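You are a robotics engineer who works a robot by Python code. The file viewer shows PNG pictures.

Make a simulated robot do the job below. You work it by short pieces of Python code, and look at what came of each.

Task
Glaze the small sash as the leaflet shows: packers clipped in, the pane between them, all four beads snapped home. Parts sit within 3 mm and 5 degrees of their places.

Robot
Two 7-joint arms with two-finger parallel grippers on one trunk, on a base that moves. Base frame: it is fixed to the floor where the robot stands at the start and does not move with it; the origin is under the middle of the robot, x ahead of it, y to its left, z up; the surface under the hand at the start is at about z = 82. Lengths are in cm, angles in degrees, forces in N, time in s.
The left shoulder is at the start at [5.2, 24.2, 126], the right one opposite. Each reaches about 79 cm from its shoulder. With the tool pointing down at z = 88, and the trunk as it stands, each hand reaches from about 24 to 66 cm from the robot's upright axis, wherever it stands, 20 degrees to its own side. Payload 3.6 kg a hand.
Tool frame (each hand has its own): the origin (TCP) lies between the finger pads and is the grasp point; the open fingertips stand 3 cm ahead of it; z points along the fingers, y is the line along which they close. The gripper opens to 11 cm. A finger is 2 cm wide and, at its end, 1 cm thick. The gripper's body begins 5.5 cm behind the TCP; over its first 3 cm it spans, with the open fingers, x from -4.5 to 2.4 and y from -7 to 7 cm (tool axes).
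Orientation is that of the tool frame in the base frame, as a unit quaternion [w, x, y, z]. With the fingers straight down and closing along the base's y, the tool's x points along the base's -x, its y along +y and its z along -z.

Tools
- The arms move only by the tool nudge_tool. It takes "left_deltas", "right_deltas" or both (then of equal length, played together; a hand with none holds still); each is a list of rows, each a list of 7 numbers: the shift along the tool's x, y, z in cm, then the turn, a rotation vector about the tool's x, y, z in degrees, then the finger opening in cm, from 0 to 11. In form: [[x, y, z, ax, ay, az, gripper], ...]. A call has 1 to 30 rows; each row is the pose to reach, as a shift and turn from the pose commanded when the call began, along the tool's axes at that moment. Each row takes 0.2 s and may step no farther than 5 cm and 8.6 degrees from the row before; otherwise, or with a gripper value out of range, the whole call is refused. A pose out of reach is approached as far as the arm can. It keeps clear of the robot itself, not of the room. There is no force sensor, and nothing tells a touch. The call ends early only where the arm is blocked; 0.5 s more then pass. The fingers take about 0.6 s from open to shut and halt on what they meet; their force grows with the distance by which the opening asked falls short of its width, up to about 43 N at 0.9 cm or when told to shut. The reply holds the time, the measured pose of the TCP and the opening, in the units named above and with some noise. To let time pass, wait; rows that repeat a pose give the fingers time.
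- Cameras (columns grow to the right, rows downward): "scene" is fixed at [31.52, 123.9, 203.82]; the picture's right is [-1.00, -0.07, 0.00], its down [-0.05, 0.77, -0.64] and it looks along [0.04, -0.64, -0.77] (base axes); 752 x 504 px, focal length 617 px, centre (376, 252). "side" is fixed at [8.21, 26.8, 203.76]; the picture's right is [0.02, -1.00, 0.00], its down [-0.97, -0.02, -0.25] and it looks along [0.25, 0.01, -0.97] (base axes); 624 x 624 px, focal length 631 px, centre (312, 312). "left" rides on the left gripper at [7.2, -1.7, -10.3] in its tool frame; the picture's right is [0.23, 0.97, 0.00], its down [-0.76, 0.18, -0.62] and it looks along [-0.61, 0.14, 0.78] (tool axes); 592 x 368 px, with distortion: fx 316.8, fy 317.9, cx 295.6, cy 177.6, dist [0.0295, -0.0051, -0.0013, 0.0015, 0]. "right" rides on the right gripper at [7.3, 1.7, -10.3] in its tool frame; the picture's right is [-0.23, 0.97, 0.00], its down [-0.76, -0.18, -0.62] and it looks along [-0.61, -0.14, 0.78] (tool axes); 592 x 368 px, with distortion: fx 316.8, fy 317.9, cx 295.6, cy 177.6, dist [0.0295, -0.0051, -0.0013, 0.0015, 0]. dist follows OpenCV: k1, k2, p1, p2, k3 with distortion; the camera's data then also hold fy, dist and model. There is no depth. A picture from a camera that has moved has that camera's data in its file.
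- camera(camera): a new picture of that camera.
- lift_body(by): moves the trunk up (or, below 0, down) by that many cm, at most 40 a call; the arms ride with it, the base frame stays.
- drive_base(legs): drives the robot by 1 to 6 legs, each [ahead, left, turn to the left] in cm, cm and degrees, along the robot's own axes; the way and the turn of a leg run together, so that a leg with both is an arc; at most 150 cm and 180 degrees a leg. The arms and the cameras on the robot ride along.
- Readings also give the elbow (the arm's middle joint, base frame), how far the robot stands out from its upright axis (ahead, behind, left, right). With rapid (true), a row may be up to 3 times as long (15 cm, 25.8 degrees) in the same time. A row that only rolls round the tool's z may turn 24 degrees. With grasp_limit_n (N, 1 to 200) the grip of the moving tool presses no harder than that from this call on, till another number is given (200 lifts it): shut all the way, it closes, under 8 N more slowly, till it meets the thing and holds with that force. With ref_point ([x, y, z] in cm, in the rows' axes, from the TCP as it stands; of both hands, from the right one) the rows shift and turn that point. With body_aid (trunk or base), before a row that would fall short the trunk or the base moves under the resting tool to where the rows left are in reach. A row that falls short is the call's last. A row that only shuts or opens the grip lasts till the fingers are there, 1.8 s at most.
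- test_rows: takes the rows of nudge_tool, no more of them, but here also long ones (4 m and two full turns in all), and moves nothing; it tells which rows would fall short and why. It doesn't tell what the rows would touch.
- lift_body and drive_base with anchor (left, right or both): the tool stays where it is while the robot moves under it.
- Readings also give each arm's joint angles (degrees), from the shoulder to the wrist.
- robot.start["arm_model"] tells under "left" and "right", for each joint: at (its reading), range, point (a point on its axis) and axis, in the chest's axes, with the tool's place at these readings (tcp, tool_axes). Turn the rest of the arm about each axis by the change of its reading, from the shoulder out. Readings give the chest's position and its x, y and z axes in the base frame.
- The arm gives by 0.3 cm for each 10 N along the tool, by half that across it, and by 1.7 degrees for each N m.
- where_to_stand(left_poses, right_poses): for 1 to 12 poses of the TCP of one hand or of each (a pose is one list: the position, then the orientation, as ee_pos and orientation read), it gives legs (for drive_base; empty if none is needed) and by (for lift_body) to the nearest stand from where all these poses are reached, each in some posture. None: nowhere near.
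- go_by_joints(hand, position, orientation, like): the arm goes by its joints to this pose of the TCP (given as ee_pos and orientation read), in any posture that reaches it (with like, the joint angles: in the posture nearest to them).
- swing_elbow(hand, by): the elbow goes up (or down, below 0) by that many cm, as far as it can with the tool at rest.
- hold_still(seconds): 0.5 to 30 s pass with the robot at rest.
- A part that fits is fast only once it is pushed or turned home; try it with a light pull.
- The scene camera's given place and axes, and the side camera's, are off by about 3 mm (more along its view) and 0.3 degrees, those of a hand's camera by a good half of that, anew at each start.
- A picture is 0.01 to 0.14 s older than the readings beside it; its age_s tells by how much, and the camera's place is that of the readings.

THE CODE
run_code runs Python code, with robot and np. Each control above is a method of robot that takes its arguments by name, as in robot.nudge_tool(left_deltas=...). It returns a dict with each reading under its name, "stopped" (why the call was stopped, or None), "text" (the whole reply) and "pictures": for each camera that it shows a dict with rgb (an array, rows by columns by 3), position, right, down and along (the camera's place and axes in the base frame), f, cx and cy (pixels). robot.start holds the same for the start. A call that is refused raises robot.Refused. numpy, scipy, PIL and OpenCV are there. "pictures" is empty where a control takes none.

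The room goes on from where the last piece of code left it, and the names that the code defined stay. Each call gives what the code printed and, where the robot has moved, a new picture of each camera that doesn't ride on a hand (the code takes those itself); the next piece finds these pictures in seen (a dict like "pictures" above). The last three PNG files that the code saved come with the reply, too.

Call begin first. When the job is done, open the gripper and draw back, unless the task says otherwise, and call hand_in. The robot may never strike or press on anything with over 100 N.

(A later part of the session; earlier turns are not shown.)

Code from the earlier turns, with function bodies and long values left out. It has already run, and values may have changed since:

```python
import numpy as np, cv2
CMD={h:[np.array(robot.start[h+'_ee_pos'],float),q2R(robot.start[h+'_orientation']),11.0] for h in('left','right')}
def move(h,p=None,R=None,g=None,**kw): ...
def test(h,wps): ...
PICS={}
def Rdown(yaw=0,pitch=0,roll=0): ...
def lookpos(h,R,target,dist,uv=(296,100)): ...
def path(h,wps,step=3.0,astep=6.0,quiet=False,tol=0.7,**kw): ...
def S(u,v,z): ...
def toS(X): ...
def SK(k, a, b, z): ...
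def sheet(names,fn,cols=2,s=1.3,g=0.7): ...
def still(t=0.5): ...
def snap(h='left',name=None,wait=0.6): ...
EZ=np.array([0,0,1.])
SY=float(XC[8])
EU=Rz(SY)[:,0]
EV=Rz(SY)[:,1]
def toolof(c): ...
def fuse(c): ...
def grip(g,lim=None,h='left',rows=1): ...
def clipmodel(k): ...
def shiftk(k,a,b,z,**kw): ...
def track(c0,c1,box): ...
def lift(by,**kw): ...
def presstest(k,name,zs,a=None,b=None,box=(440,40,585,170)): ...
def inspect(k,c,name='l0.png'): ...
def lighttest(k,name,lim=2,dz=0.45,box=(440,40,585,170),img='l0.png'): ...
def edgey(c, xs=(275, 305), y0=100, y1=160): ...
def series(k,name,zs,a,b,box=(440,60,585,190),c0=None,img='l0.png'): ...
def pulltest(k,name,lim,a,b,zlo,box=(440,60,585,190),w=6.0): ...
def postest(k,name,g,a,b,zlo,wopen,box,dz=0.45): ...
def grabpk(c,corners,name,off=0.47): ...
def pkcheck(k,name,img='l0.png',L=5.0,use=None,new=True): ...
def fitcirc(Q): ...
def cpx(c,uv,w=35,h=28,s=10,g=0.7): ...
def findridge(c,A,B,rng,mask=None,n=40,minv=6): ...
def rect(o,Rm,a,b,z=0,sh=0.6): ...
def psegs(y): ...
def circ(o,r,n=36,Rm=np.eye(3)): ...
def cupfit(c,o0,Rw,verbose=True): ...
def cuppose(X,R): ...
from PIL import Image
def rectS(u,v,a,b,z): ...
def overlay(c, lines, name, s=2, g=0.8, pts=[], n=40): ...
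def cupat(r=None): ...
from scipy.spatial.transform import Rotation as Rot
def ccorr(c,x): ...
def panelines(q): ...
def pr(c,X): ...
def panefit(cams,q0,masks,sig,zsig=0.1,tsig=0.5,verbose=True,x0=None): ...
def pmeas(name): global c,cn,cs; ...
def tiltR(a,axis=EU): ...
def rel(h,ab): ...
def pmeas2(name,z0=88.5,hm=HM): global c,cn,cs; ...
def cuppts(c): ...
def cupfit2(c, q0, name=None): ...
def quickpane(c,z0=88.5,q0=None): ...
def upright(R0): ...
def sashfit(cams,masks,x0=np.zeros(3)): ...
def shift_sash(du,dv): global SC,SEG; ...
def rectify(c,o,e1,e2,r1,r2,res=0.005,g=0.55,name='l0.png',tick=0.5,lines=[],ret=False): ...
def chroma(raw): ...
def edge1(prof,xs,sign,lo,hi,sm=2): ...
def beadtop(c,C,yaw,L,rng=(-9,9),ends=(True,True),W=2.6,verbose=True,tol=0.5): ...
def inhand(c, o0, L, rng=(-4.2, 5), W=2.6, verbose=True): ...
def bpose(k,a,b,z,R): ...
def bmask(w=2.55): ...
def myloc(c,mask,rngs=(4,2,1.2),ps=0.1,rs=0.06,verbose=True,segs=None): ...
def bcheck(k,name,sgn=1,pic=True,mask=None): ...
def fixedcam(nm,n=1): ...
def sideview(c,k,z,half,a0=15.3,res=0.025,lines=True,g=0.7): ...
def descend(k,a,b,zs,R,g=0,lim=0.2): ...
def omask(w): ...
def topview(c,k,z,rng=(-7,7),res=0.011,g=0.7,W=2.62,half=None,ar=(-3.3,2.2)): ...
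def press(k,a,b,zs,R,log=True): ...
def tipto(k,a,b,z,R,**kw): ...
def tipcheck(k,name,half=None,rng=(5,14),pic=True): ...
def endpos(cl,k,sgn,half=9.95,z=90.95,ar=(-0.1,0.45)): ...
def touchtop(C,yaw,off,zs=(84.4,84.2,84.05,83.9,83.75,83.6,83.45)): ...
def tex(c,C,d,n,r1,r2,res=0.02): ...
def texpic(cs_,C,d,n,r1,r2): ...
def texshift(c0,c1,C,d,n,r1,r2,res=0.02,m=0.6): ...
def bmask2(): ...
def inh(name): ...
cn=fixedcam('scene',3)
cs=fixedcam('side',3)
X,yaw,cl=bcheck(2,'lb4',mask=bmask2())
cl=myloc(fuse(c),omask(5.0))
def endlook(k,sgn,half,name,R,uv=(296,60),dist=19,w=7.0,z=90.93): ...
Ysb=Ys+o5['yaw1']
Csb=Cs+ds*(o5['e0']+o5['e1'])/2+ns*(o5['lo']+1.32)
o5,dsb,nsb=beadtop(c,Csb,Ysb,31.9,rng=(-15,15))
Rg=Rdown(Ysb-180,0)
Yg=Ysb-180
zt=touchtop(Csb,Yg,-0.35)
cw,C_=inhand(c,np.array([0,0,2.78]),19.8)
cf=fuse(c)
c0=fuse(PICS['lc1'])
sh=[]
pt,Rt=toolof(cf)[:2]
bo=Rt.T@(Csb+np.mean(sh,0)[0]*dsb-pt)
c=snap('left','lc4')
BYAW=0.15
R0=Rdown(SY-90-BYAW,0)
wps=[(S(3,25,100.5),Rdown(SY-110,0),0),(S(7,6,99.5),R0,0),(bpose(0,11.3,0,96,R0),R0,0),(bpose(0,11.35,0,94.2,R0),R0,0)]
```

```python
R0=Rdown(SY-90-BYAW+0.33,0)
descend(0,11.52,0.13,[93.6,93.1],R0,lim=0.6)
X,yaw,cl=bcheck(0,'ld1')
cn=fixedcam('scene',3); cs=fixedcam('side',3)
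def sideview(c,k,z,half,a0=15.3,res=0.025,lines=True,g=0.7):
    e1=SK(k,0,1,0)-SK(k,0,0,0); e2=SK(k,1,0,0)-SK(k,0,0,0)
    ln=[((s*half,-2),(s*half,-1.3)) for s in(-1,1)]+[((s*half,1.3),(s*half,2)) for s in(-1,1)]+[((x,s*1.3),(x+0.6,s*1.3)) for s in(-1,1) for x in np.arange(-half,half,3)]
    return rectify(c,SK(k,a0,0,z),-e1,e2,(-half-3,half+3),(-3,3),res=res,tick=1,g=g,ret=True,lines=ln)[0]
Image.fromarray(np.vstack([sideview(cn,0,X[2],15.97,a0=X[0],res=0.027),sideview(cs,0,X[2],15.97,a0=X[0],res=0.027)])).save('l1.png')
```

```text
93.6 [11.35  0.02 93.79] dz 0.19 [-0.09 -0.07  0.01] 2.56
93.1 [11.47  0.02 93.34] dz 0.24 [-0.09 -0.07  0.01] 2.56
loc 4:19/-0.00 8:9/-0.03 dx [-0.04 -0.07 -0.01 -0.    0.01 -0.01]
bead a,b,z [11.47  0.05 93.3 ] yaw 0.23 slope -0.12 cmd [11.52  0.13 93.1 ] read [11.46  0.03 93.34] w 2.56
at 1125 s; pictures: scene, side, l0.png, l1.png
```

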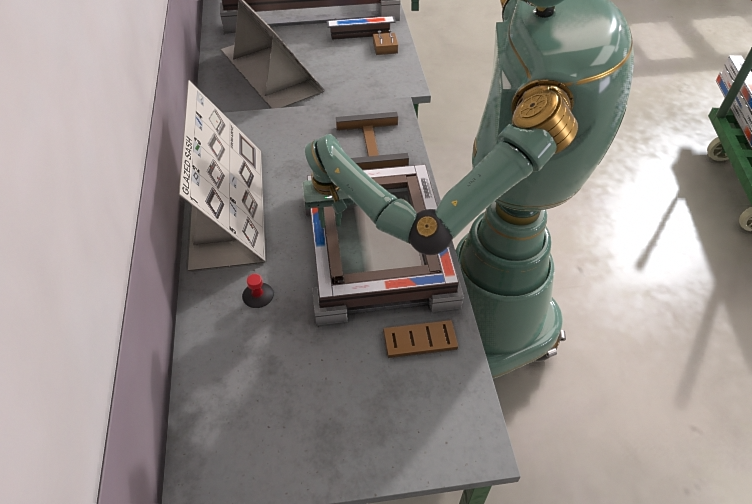

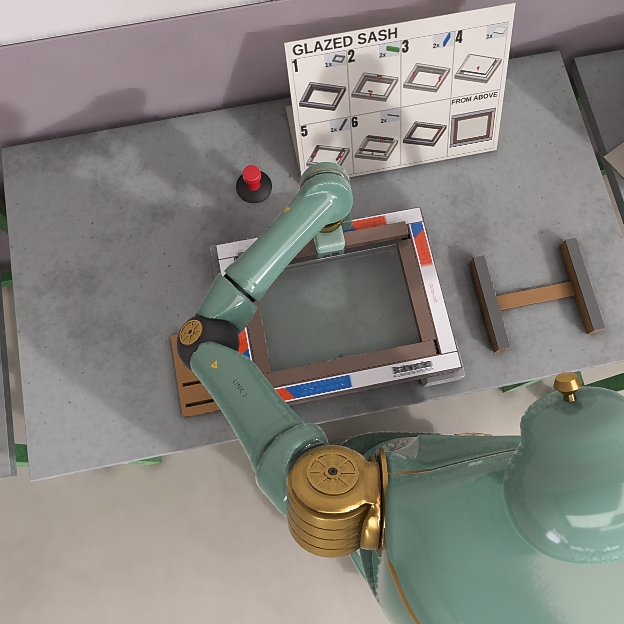

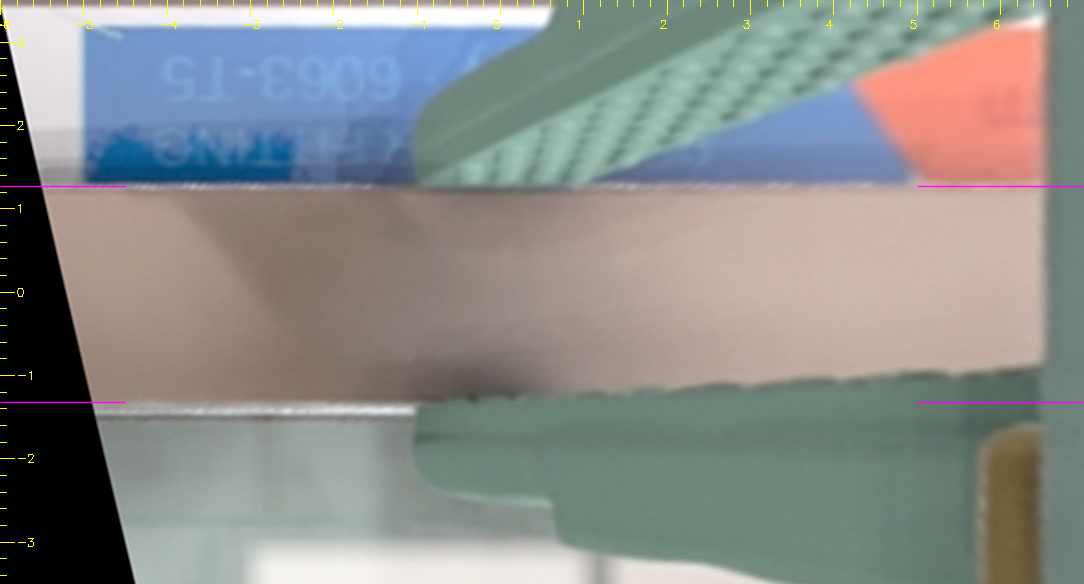

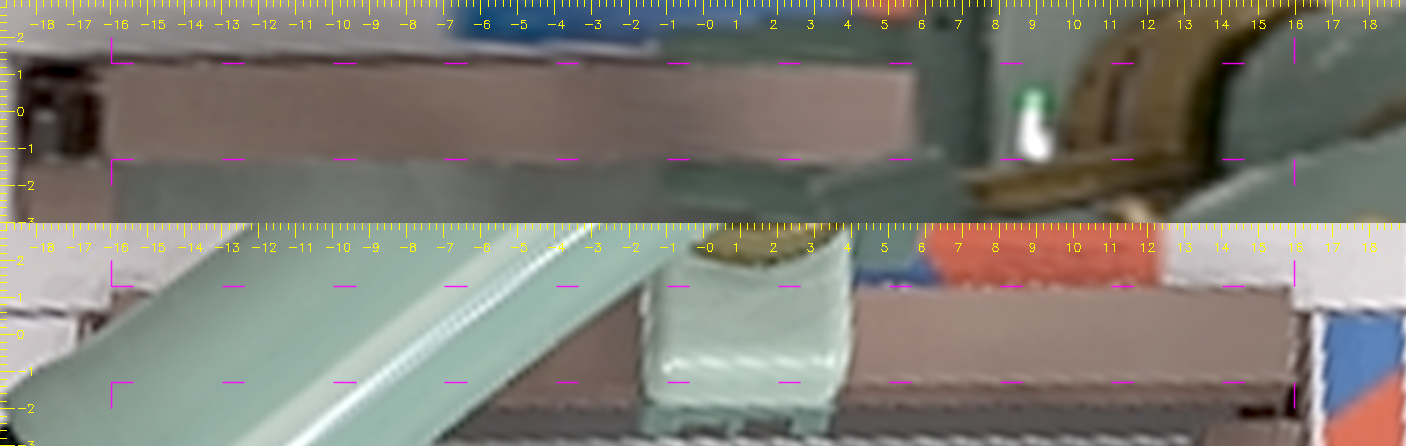

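```python
R0=Rot.from_rotvec(np.radians(0.4)*EU).as_matrix()@Rdown(SY-90-BYAW+0.25,0)
descend(0,11.5,0.09,[92.9,92.7,92.5],R0,lim=0.45)
X,yaw,cl=bcheck(0,'ld2')
def fx(k,X):
    global cn,cs
    cn=fixedcam('scene',3); cs=fixedcam('side',3)
    Image.fromarray(np.vstack([sideview(cn,k,X[2],15.97,a0=X[0],res=0.027),sideview(cs,k,X[2],15.97,a0=X[0],res=0.027)])).save('l1.png')
fx(0,X)
```

```text
92.9 [11.48 -0.01 93.  ] dz 0.10 [-0.01 -0.12  0.02] 2.56
92.7 [11.55  0.09 92.75] dz 0.05 [-0.01 -0.12  0.02] 2.56
92.5 [11.4   0.01 92.73] dz 0.23 [-0.01 -0.12  0.02] 2.56
loc 4:19/0.02 8:9/0.02 dx [ 0.07 -0.02  0.03 -0.   -0.01  0.01]
bead a,b,z [11.5  -0.03 92.71] yaw 0.06 slope 0.37 cmd [11.5   0.09 92.5 ] read [11.38 -0.   92.71] w 2.56
at 1127 s; pictures: scene, side, l0.png, l1.png
```

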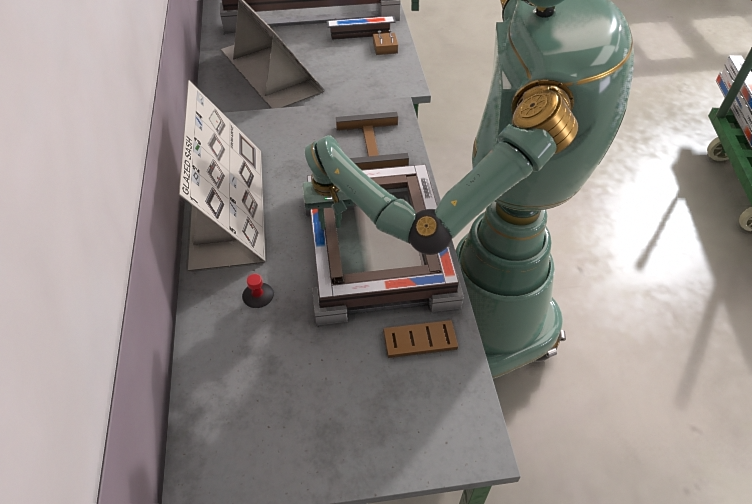

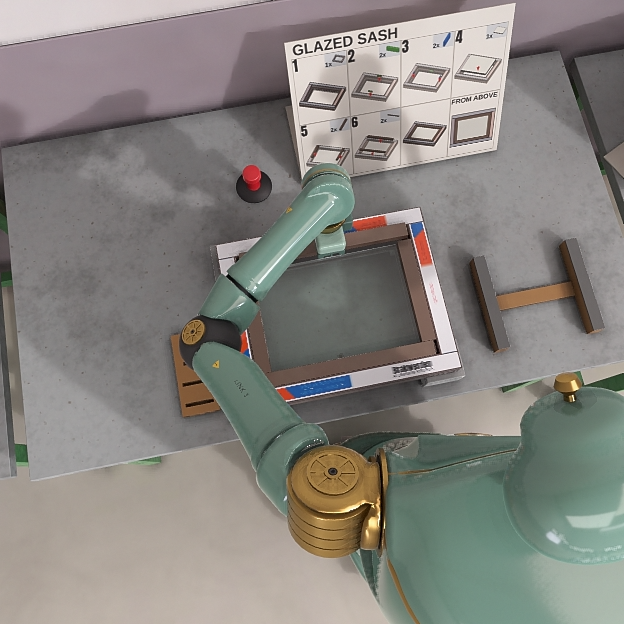

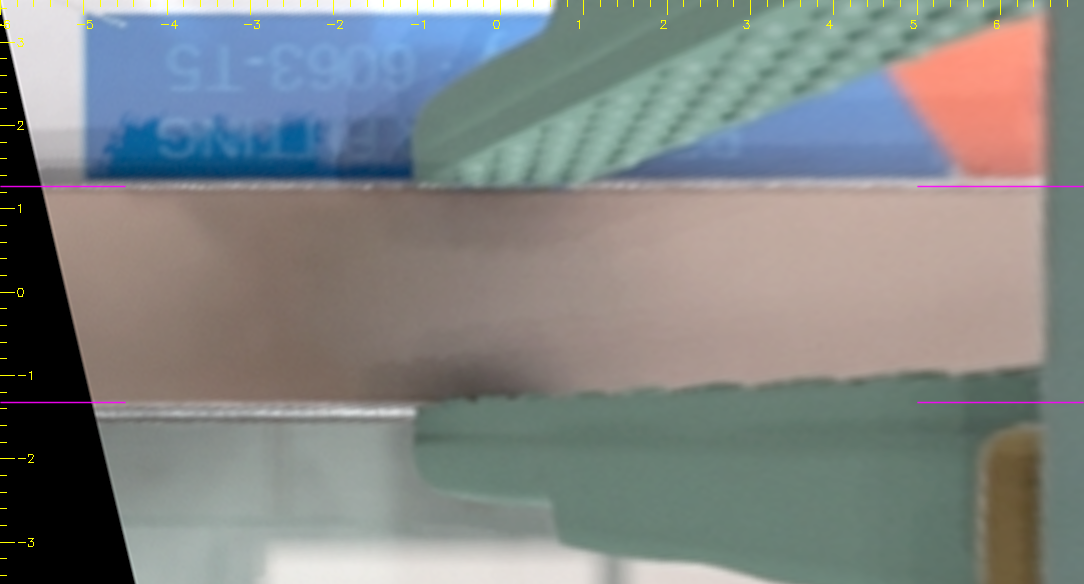

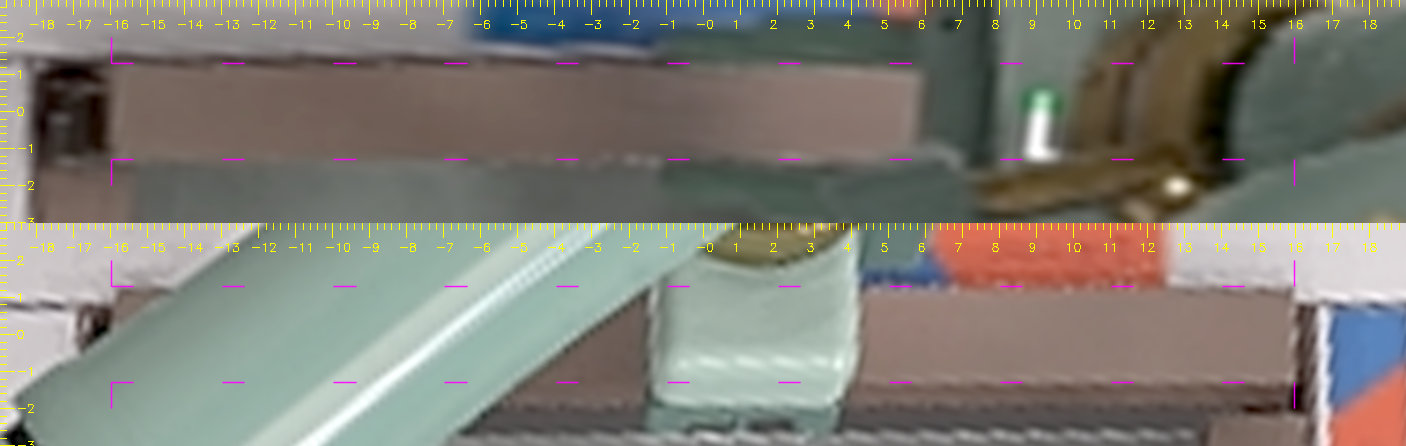

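```python
descend(0,11.38,0.1,[92.5],R0,lim=0.45)
descend(0,11.28,0.1,[92.48],R0,lim=0.45)
X,yaw,cl=bcheck(0,'ld3',pic=False)
descend(0,11.28,0.1,[92.35,92.2,92.05],R0,lim=0.4)
X,yaw,cl=bcheck(0,'ld4')
fx(0,X)
```

```text
92.5 [11.39  0.05 92.71] dz 0.21 [-0.01 -0.12  0.02] 2.56
92.48 [11.29 -0.03 92.57] dz 0.09 [-0.01 -0.12  0.02] 2.56
loc 4:21/0.03 8:10/-0.00 dx [-0.01  0.01 -0.    0.    0.   -0.01]
bead a,b,z [11.3   0.   92.58] yaw 0.11 slope 0.40 cmd [11.28  0.1  92.48] read [11.29 -0.02 92.57] w 2.56
92.35 [11.25  0.03 92.55] dz 0.20 [-0.01 -0.12  0.02] 2.56
92.2 [11.38  0.03 92.32] dz 0.12 [-0.08 -0.03 -0.07] 2.56
92.05 [11.22  0.05 92.37] dz 0.32 [-0.01 -0.12 -0.07] 2.56
loc 4:21/0.01 8:10/0.00 dx [-0.01 -0.01 -0.01  0.    0.   -0.01]
bead a,b,z [11.27  0.07 92.3 ] yaw 0.09 slope 0.34 cmd [11.28  0.1  92.05] read [11.21  0.05 92.36] w 2.56
at 1130 s; pictures: scene, side, l0.png, l1.png
```

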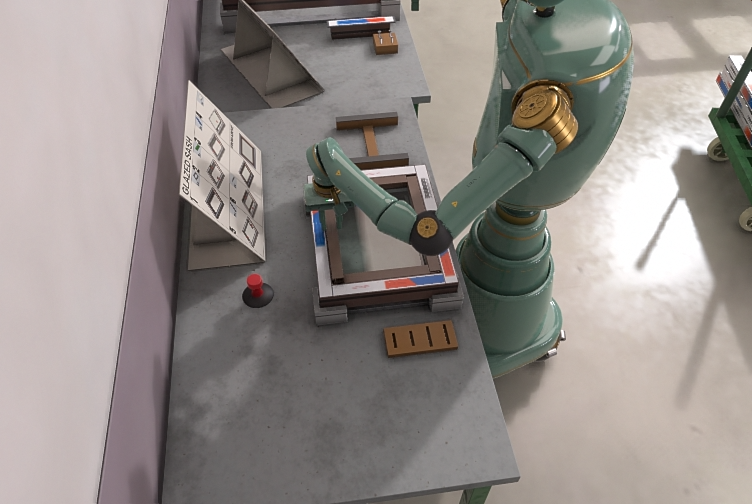

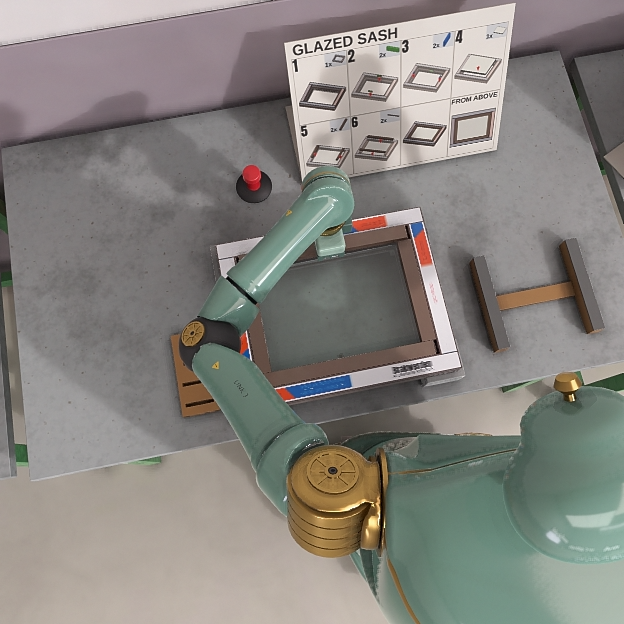

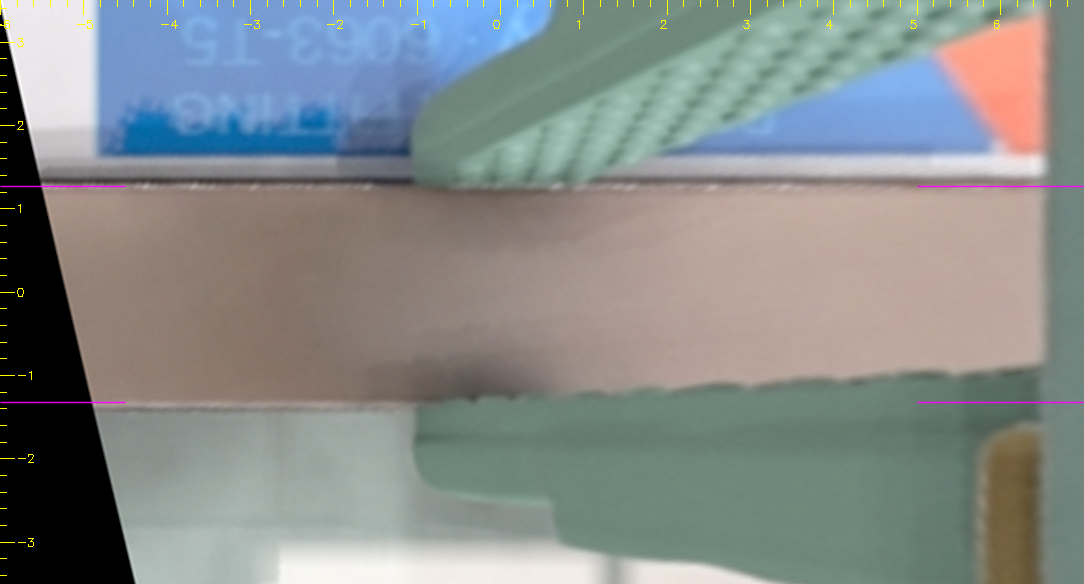

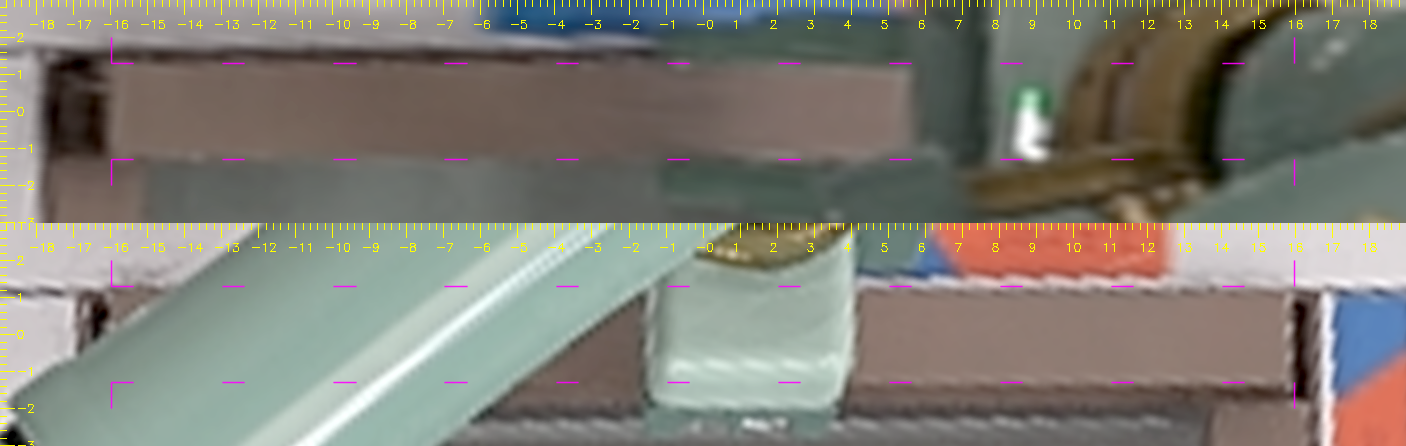

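```python
descend(0,11.33,0.06,[91.85,91.65,91.45,91.3,91.17],R0,lim=0.42)
X,yaw,cl=bcheck(0,'ld5')
fx(0,X)
```

```text
91.85 [11.25 -0.1  92.12] dz 0.27 [-0.01 -0.12 -0.07] 2.56
91.65 [11.29  0.05 91.87] dz 0.22 [ 0.01  0.04 -0.23] 2.56
91.45 [11.41  0.11 91.5 ] dz 0.05 [ 0.01  0.04 -0.23] 2.56
91.3 [11.4   0.09 91.4 ] dz 0.10 [-0.01 -0.12 -0.07] 2.56
91.17 [11.37  0.01 91.29] dz 0.12 [ 0.01  0.04 -0.07] 2.56
loc 0:14/0.05 4:20/-0.03 8:10/0.00 dx [ 0.02 -0.02 -0.07 -0.    0.    0.  ]
bead a,b,z [11.36 -0.04 91.21] yaw 0.15 slope 0.45 cmd [11.33  0.06 91.17] read [11.37  0.   91.29] w 2.56
at 1133 s; pictures: scene, side, l0.png, l1.png
```

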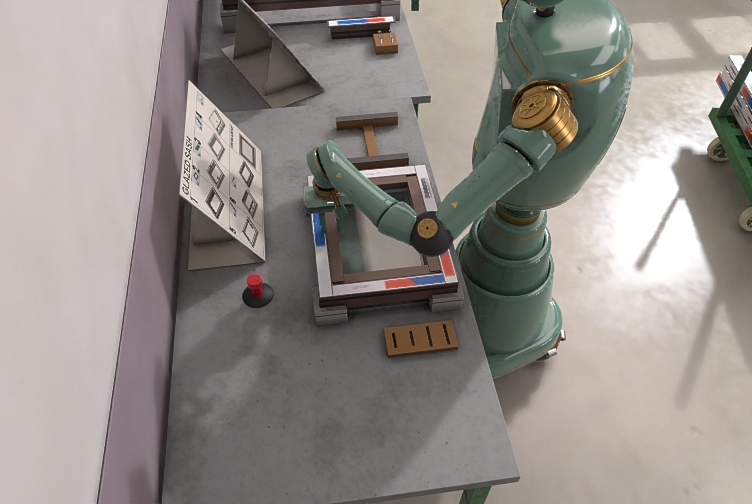

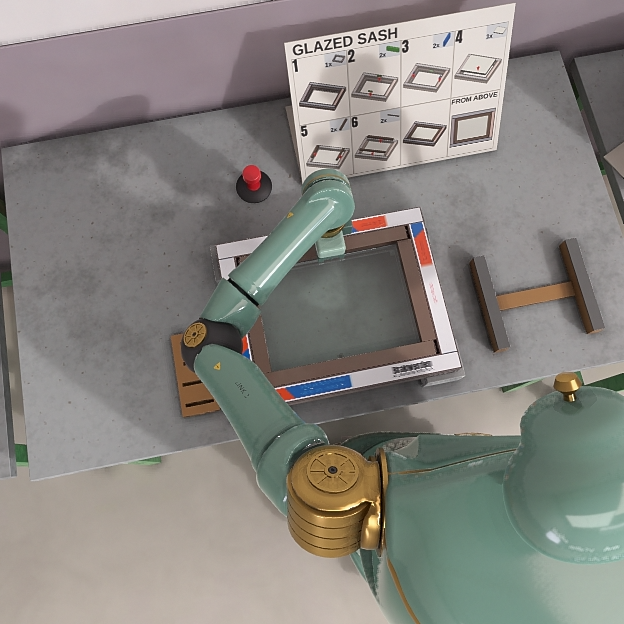

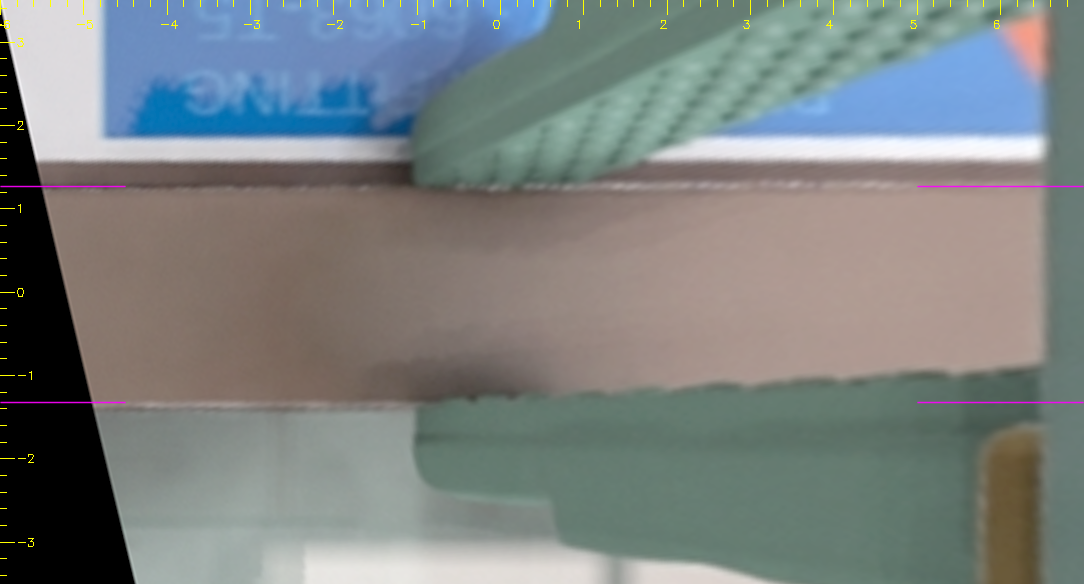

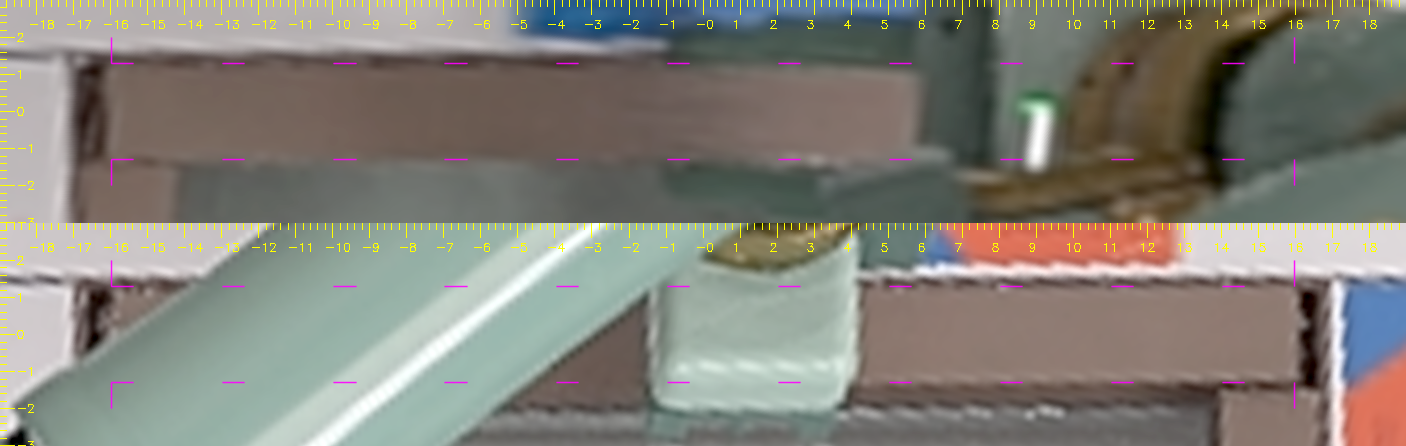

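```python
move('left',CMD['left'][0]+EZ*0.05,R0,0,quiet=True)
grip(3.4); grip(5.0)
move('left',CMD['left'][0]+EZ*1.2,R0,5.0,step=0.5,quiet=True)
c=snap('left','ld6')
cl=myloc(fuse(c),omask(5.0))
Image.fromarray(topview(cl,0,90.93)).save('l1.png')
move('left',CMD['left'][0]+EZ*3,R0,7.0,quiet=True)
Rl=Rdown(SY-90,-8)
for sgn,uv in [(-1,(296,50)),(1,(296,70))]:
    p=lookpos('left',Rl,SK(0,11.3,sgn*15.97,91.0),19,uv); print(toS(p)); test('left',[(p,Rl,7.0)])
```

```text
width 3.43 None
width 5.05 None
loc 0:43/0.12 4:18/-0.38 8:10/0.00 10:8/-0.12 dx [ 0.05 -0.03 -0.11 -0.03  0.    0.06]
[ 11.71 -19.03  98.5 ]
every row is in reach
[11.49 13.92 98.31]
every row is in reach
at 1137 s; pictures: scene, side, l1.png
```

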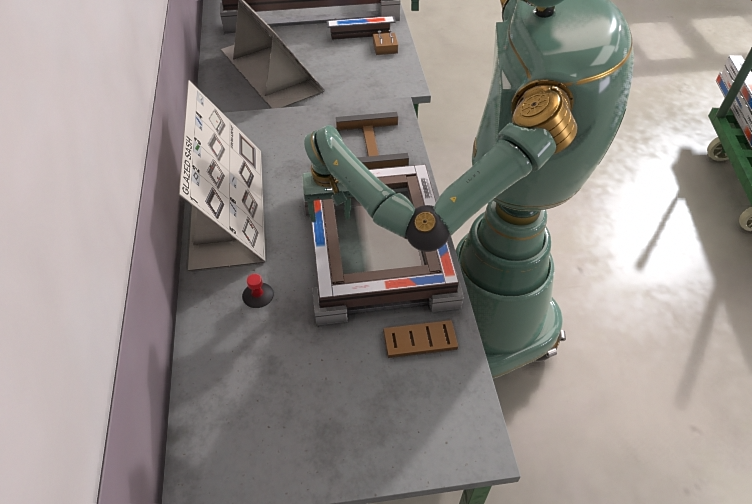

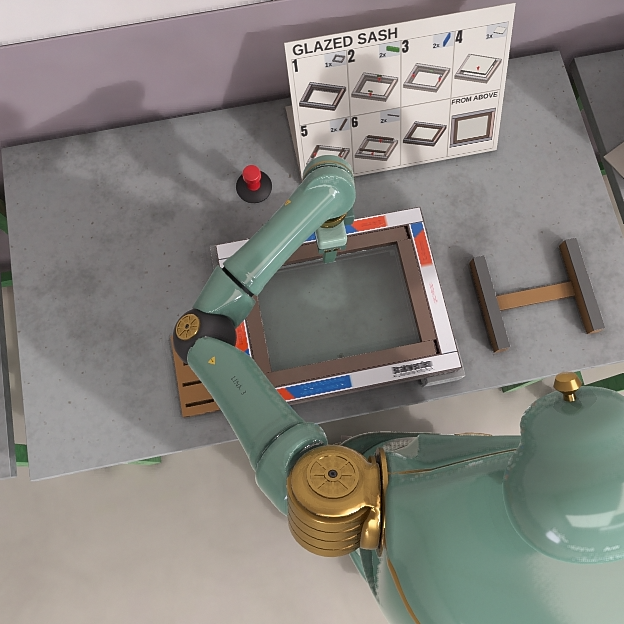

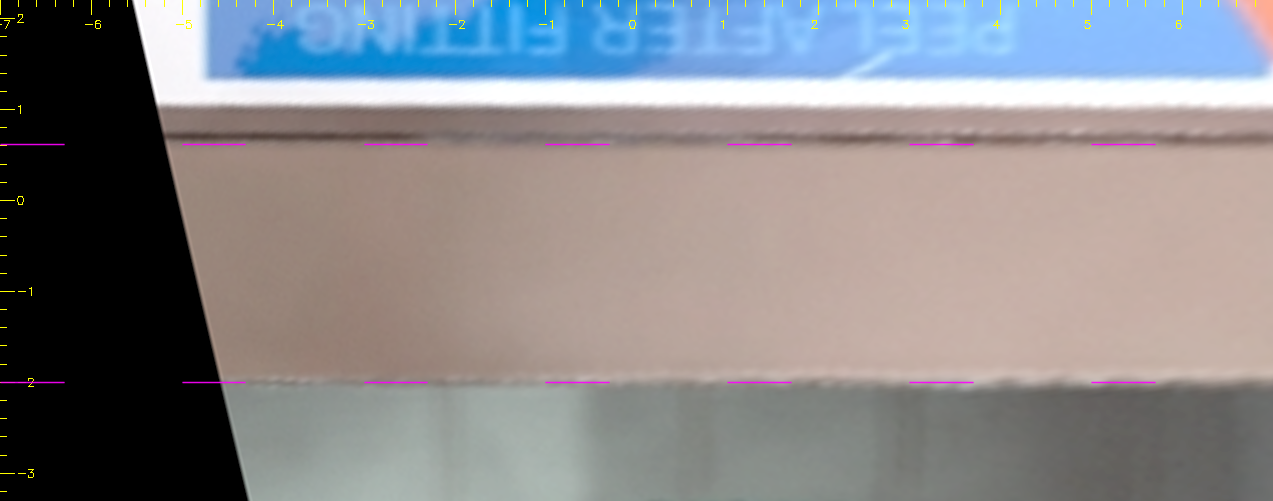

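```python
c1,i1=endlook(0,-1,15.97,'ld7',Rl,uv=(296,50))
c2,i2=endlook(0,1,15.97,'ld8',Rl,uv=(296,70))
print(endpos(c1,0,-1,half=15.97,ar=(-1.6,0.3)),endpos(c2,0,1,half=15.97,ar=(-1.6,0.3)))
Image.fromarray(np.hstack([i2,i1])).save('l0.png')
sheet(['ld8','ld7'],'c0.png',cols=2,s=1.3)
```

```text
loc 0:10/0.24 3:61/0.06 4:19/-0.06 7:59/-0.04 11:10/0.69 12:10/-0.25 dx [ 0.03 -0.09 -0.02 -0.   -0.01 -0.04]
loc 0:38/0.09 2:44/0.00 4:41/-0.06 dx [ 0.09  0.02 -0.13  0.01 -0.   -0.  ]
16.016281944407044 15.962579571961832
at 1145 s; pictures: scene, side, l0.png, c0.png
```

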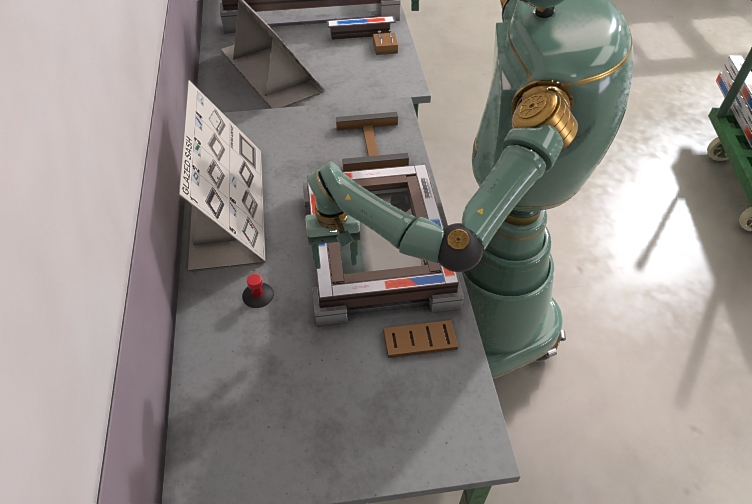

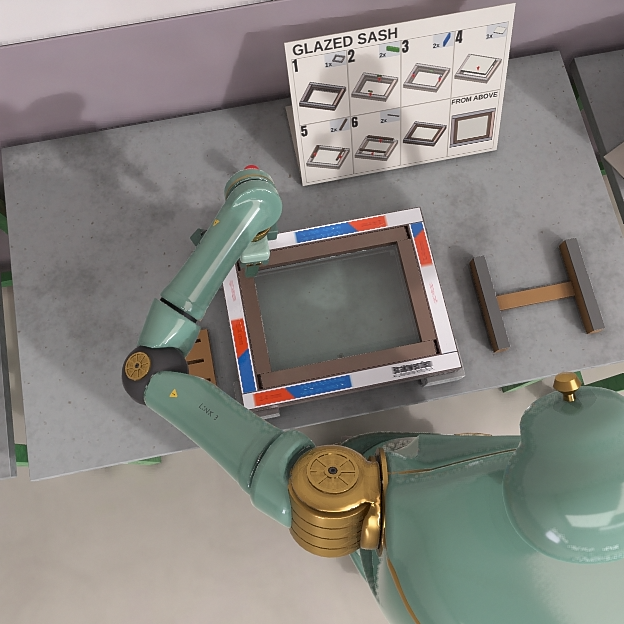

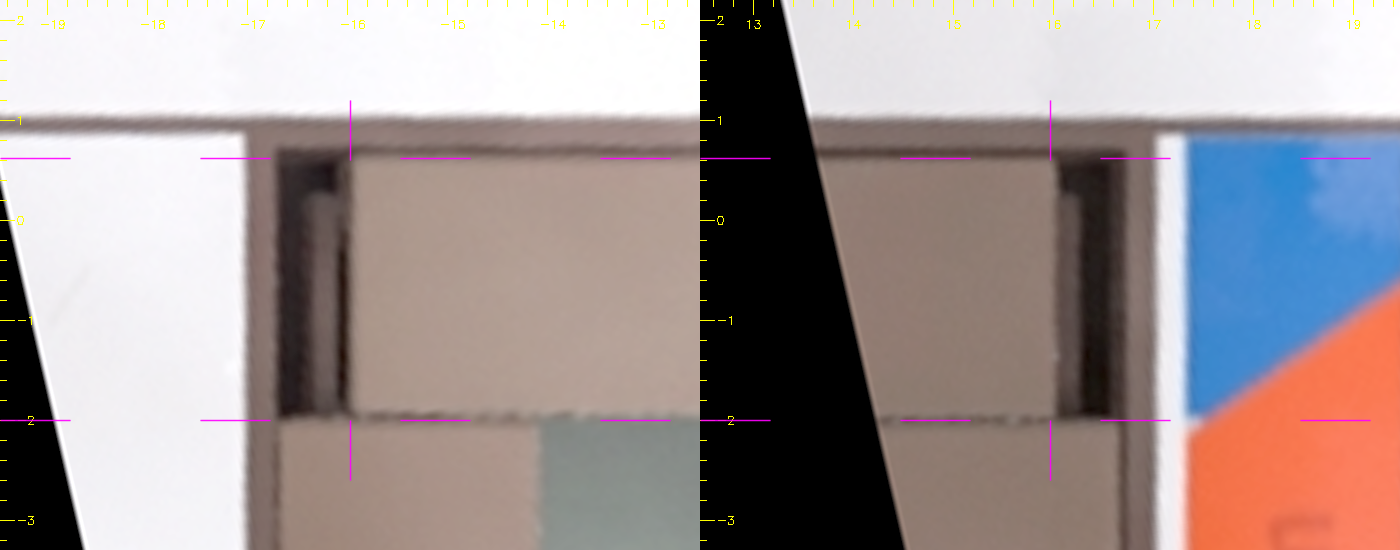

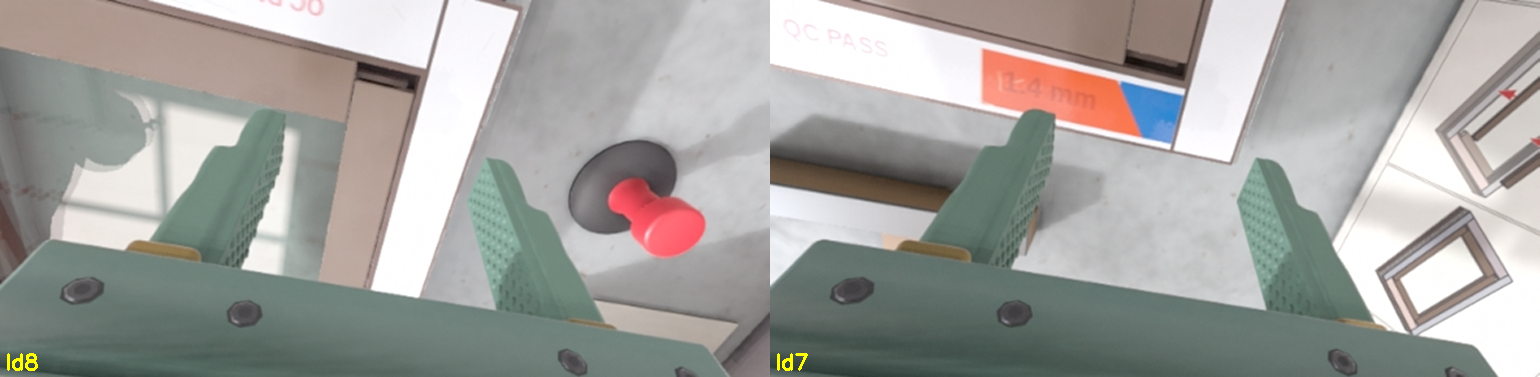

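```python
R0=Rdown(SY-90,0)
path('left',[(SK(0,11.35,0,98),R0,7.0)],step=2,astep=5,quiet=True)
grip(0,200)
for b in [0,-10.5,10.5]:
    print('b',b)
    tipto(0,11.35,b,92.2,R0,step=2)
    zz=press(0,11.35,b,[91.2,90.7,90.3,89.9,89.6,89.3] if b==0 else [91.2,90.5,89.9,89.4],R0)
    still(0.5)
    press(0,11.35,b,[90.5,91.4,92.3],R0,log=False)
tipto(0,11.35,10.5,95,R0,step=1.5)
grip(7.0)
c2,i2=endlook(0,1,15.97,'le1',Rl,uv=(296,70))
c1,i1=endlook(0,-1,15.97,'le0',Rl,uv=(296,50))
print(endpos(c1,0,-1,half=15.97,ar=(-1.6,0.3)),endpos(c2,0,1,half=15.97,ar=(-1.6,0.3)))
Image.fromarray(np.hstack([i2,i1])).save('l0.png')
```

```text
width 0.0 None
b 0
cmd 91.20 [11.27 -0.15 91.24] ~1 N None
cmd 90.70 [11.32 -0.18 90.99] ~10 N None
cmd 90.30 [11.35 -0.17 90.98] ~23 N None
cmd 89.90 [11.33 -0.17 90.98] ~36 N None
cmd 89.60 [11.34 -0.17 90.98] ~46 N None
cmd 89.30 [11.34 -0.17 90.98] ~56 N None
b -10.5
cmd 91.20 [ 11.28 -10.66  91.38] ~6 N None
cmd 90.50 [ 11.34 -10.57  90.93] ~14 N None
cmd 89.90 [ 11.34 -10.58  90.93] ~34 N None
cmd 89.40 [ 11.33 -10.57  90.92] ~51 N None
b 10.5
cmd 91.20 [11.47 10.29 91.06] ~0 N None
cmd 90.50 [11.6  10.23 90.86] ~12 N None
cmd 89.90 [11.62 10.23 90.86] ~32 N None
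cmd 89.40 [11.61 10.23 90.85] ~48 N None
width 7.03 None
loc 0:38/0.12 2:41/0.00 4:41/-0.10 dx [ 0.07  0.03 -0.18  0.01  0.    0.01]
loc 0:10/0.22 3:62/0.05 4:19/-0.06 7:59/-0.05 11:10/0.49 12:10/-0.27 dx [-0.04 -0.07 -0.01 -0.    0.02  0.01]
15.979115065376586 15.993796651075883
at 1177 s; pictures: scene, side, l0.png
```

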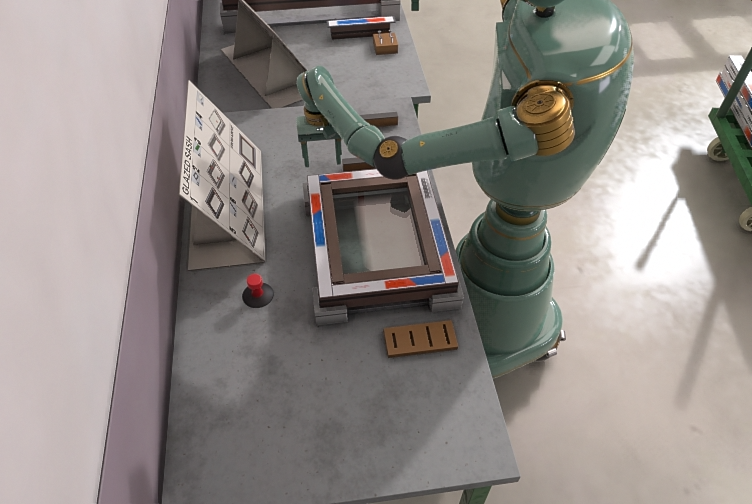

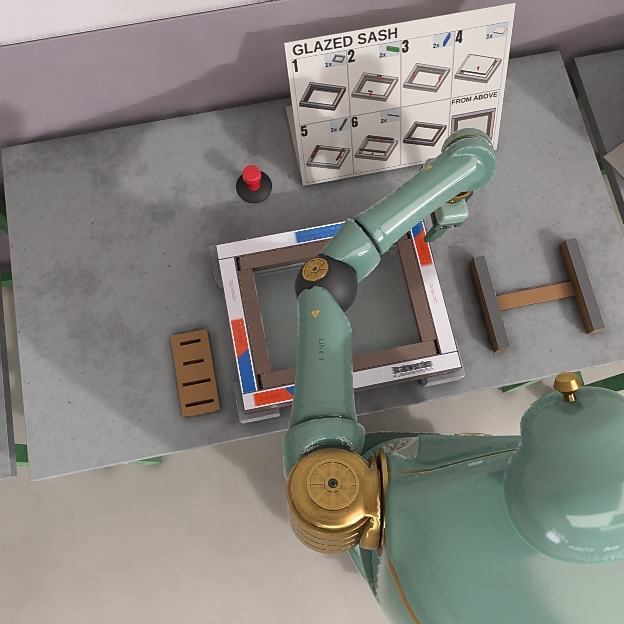

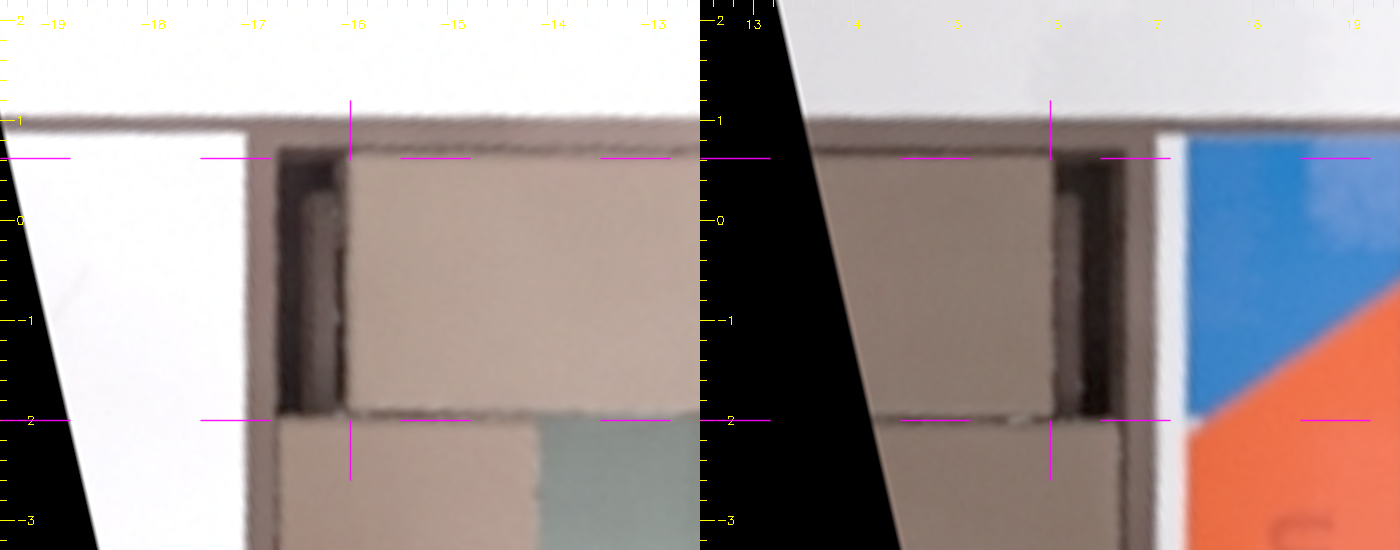

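```python
path('left',[(S(4,-8,106),Rdown(SY-90,0),11.0),(S(2,4,110),Rdown(SY-40,0),11.0)],step=2.5,astep=6,quiet=True)
Ra=Rdown(SY,5)
path('left',[(lookpos('left',Ra,S(8,0,91),36,(296,90)),Ra,11.0)],step=2.5,astep=6)
c=snap('left','fin0')
Rb=Rdown(SY-90,15)
path('left',[(lookpos('left',Rb,S(0,-8,91),34,(296,90)),Rb,11.0)],step=2.5,astep=6)
c=snap('left','fin1')
sheet(['fin0','fin1'],'c0.png',cols=1,s=2)
path('left',[(S(0,25,116),Rdown(SY-40,0),11.0),(np.array([28,52,120.]),Rdown(0,0),11.0)],step=2.5,astep=6)
still(2.0)
cs=fixedcam('side',4); cn=fixedcam('scene',4)
rectify(cs,S(0,0,90.95),-EV,EU,(-23,23),(-19,19),res=0.045,name='l0.png',tick=5,g=0.8)
a=robot.start['pictures']['side']['rgb']; b=cs['rgb']
Image.fromarray(np.hstack([a,b,(a//2+b//2)])).save('l1.png')
```

```text
left pos [ 38.32  20.79 113.31] err [-0.17 -0.06  0.21] rot err [ 0.28 -0.27  0.18] w 11.01 j [99.9, 52.6, -82.2, 126.8, 135.0, -120.2, 127.8] stop None
left pos [ 36.57  25.1  109.86] err [-0.02  0.05  0.14] rot err [ 0.06 -0.12 -0.34] w 11.01 j [66.6, 67.3, -52.2, 129.6, 129.7, -111.1, 17.5] stop None
left pos [ 27.93  52.01 120.08] err [-0.07  0.01  0.08] rot err [-0.23  0.   -0.34] w 11.01 j [70.2, 105.3, -45.3, 112.0, 154.6, -135.0, 61.4] stop None
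at 1192 s; pictures: scene, side, c0.png, l0.png, l1.png
```

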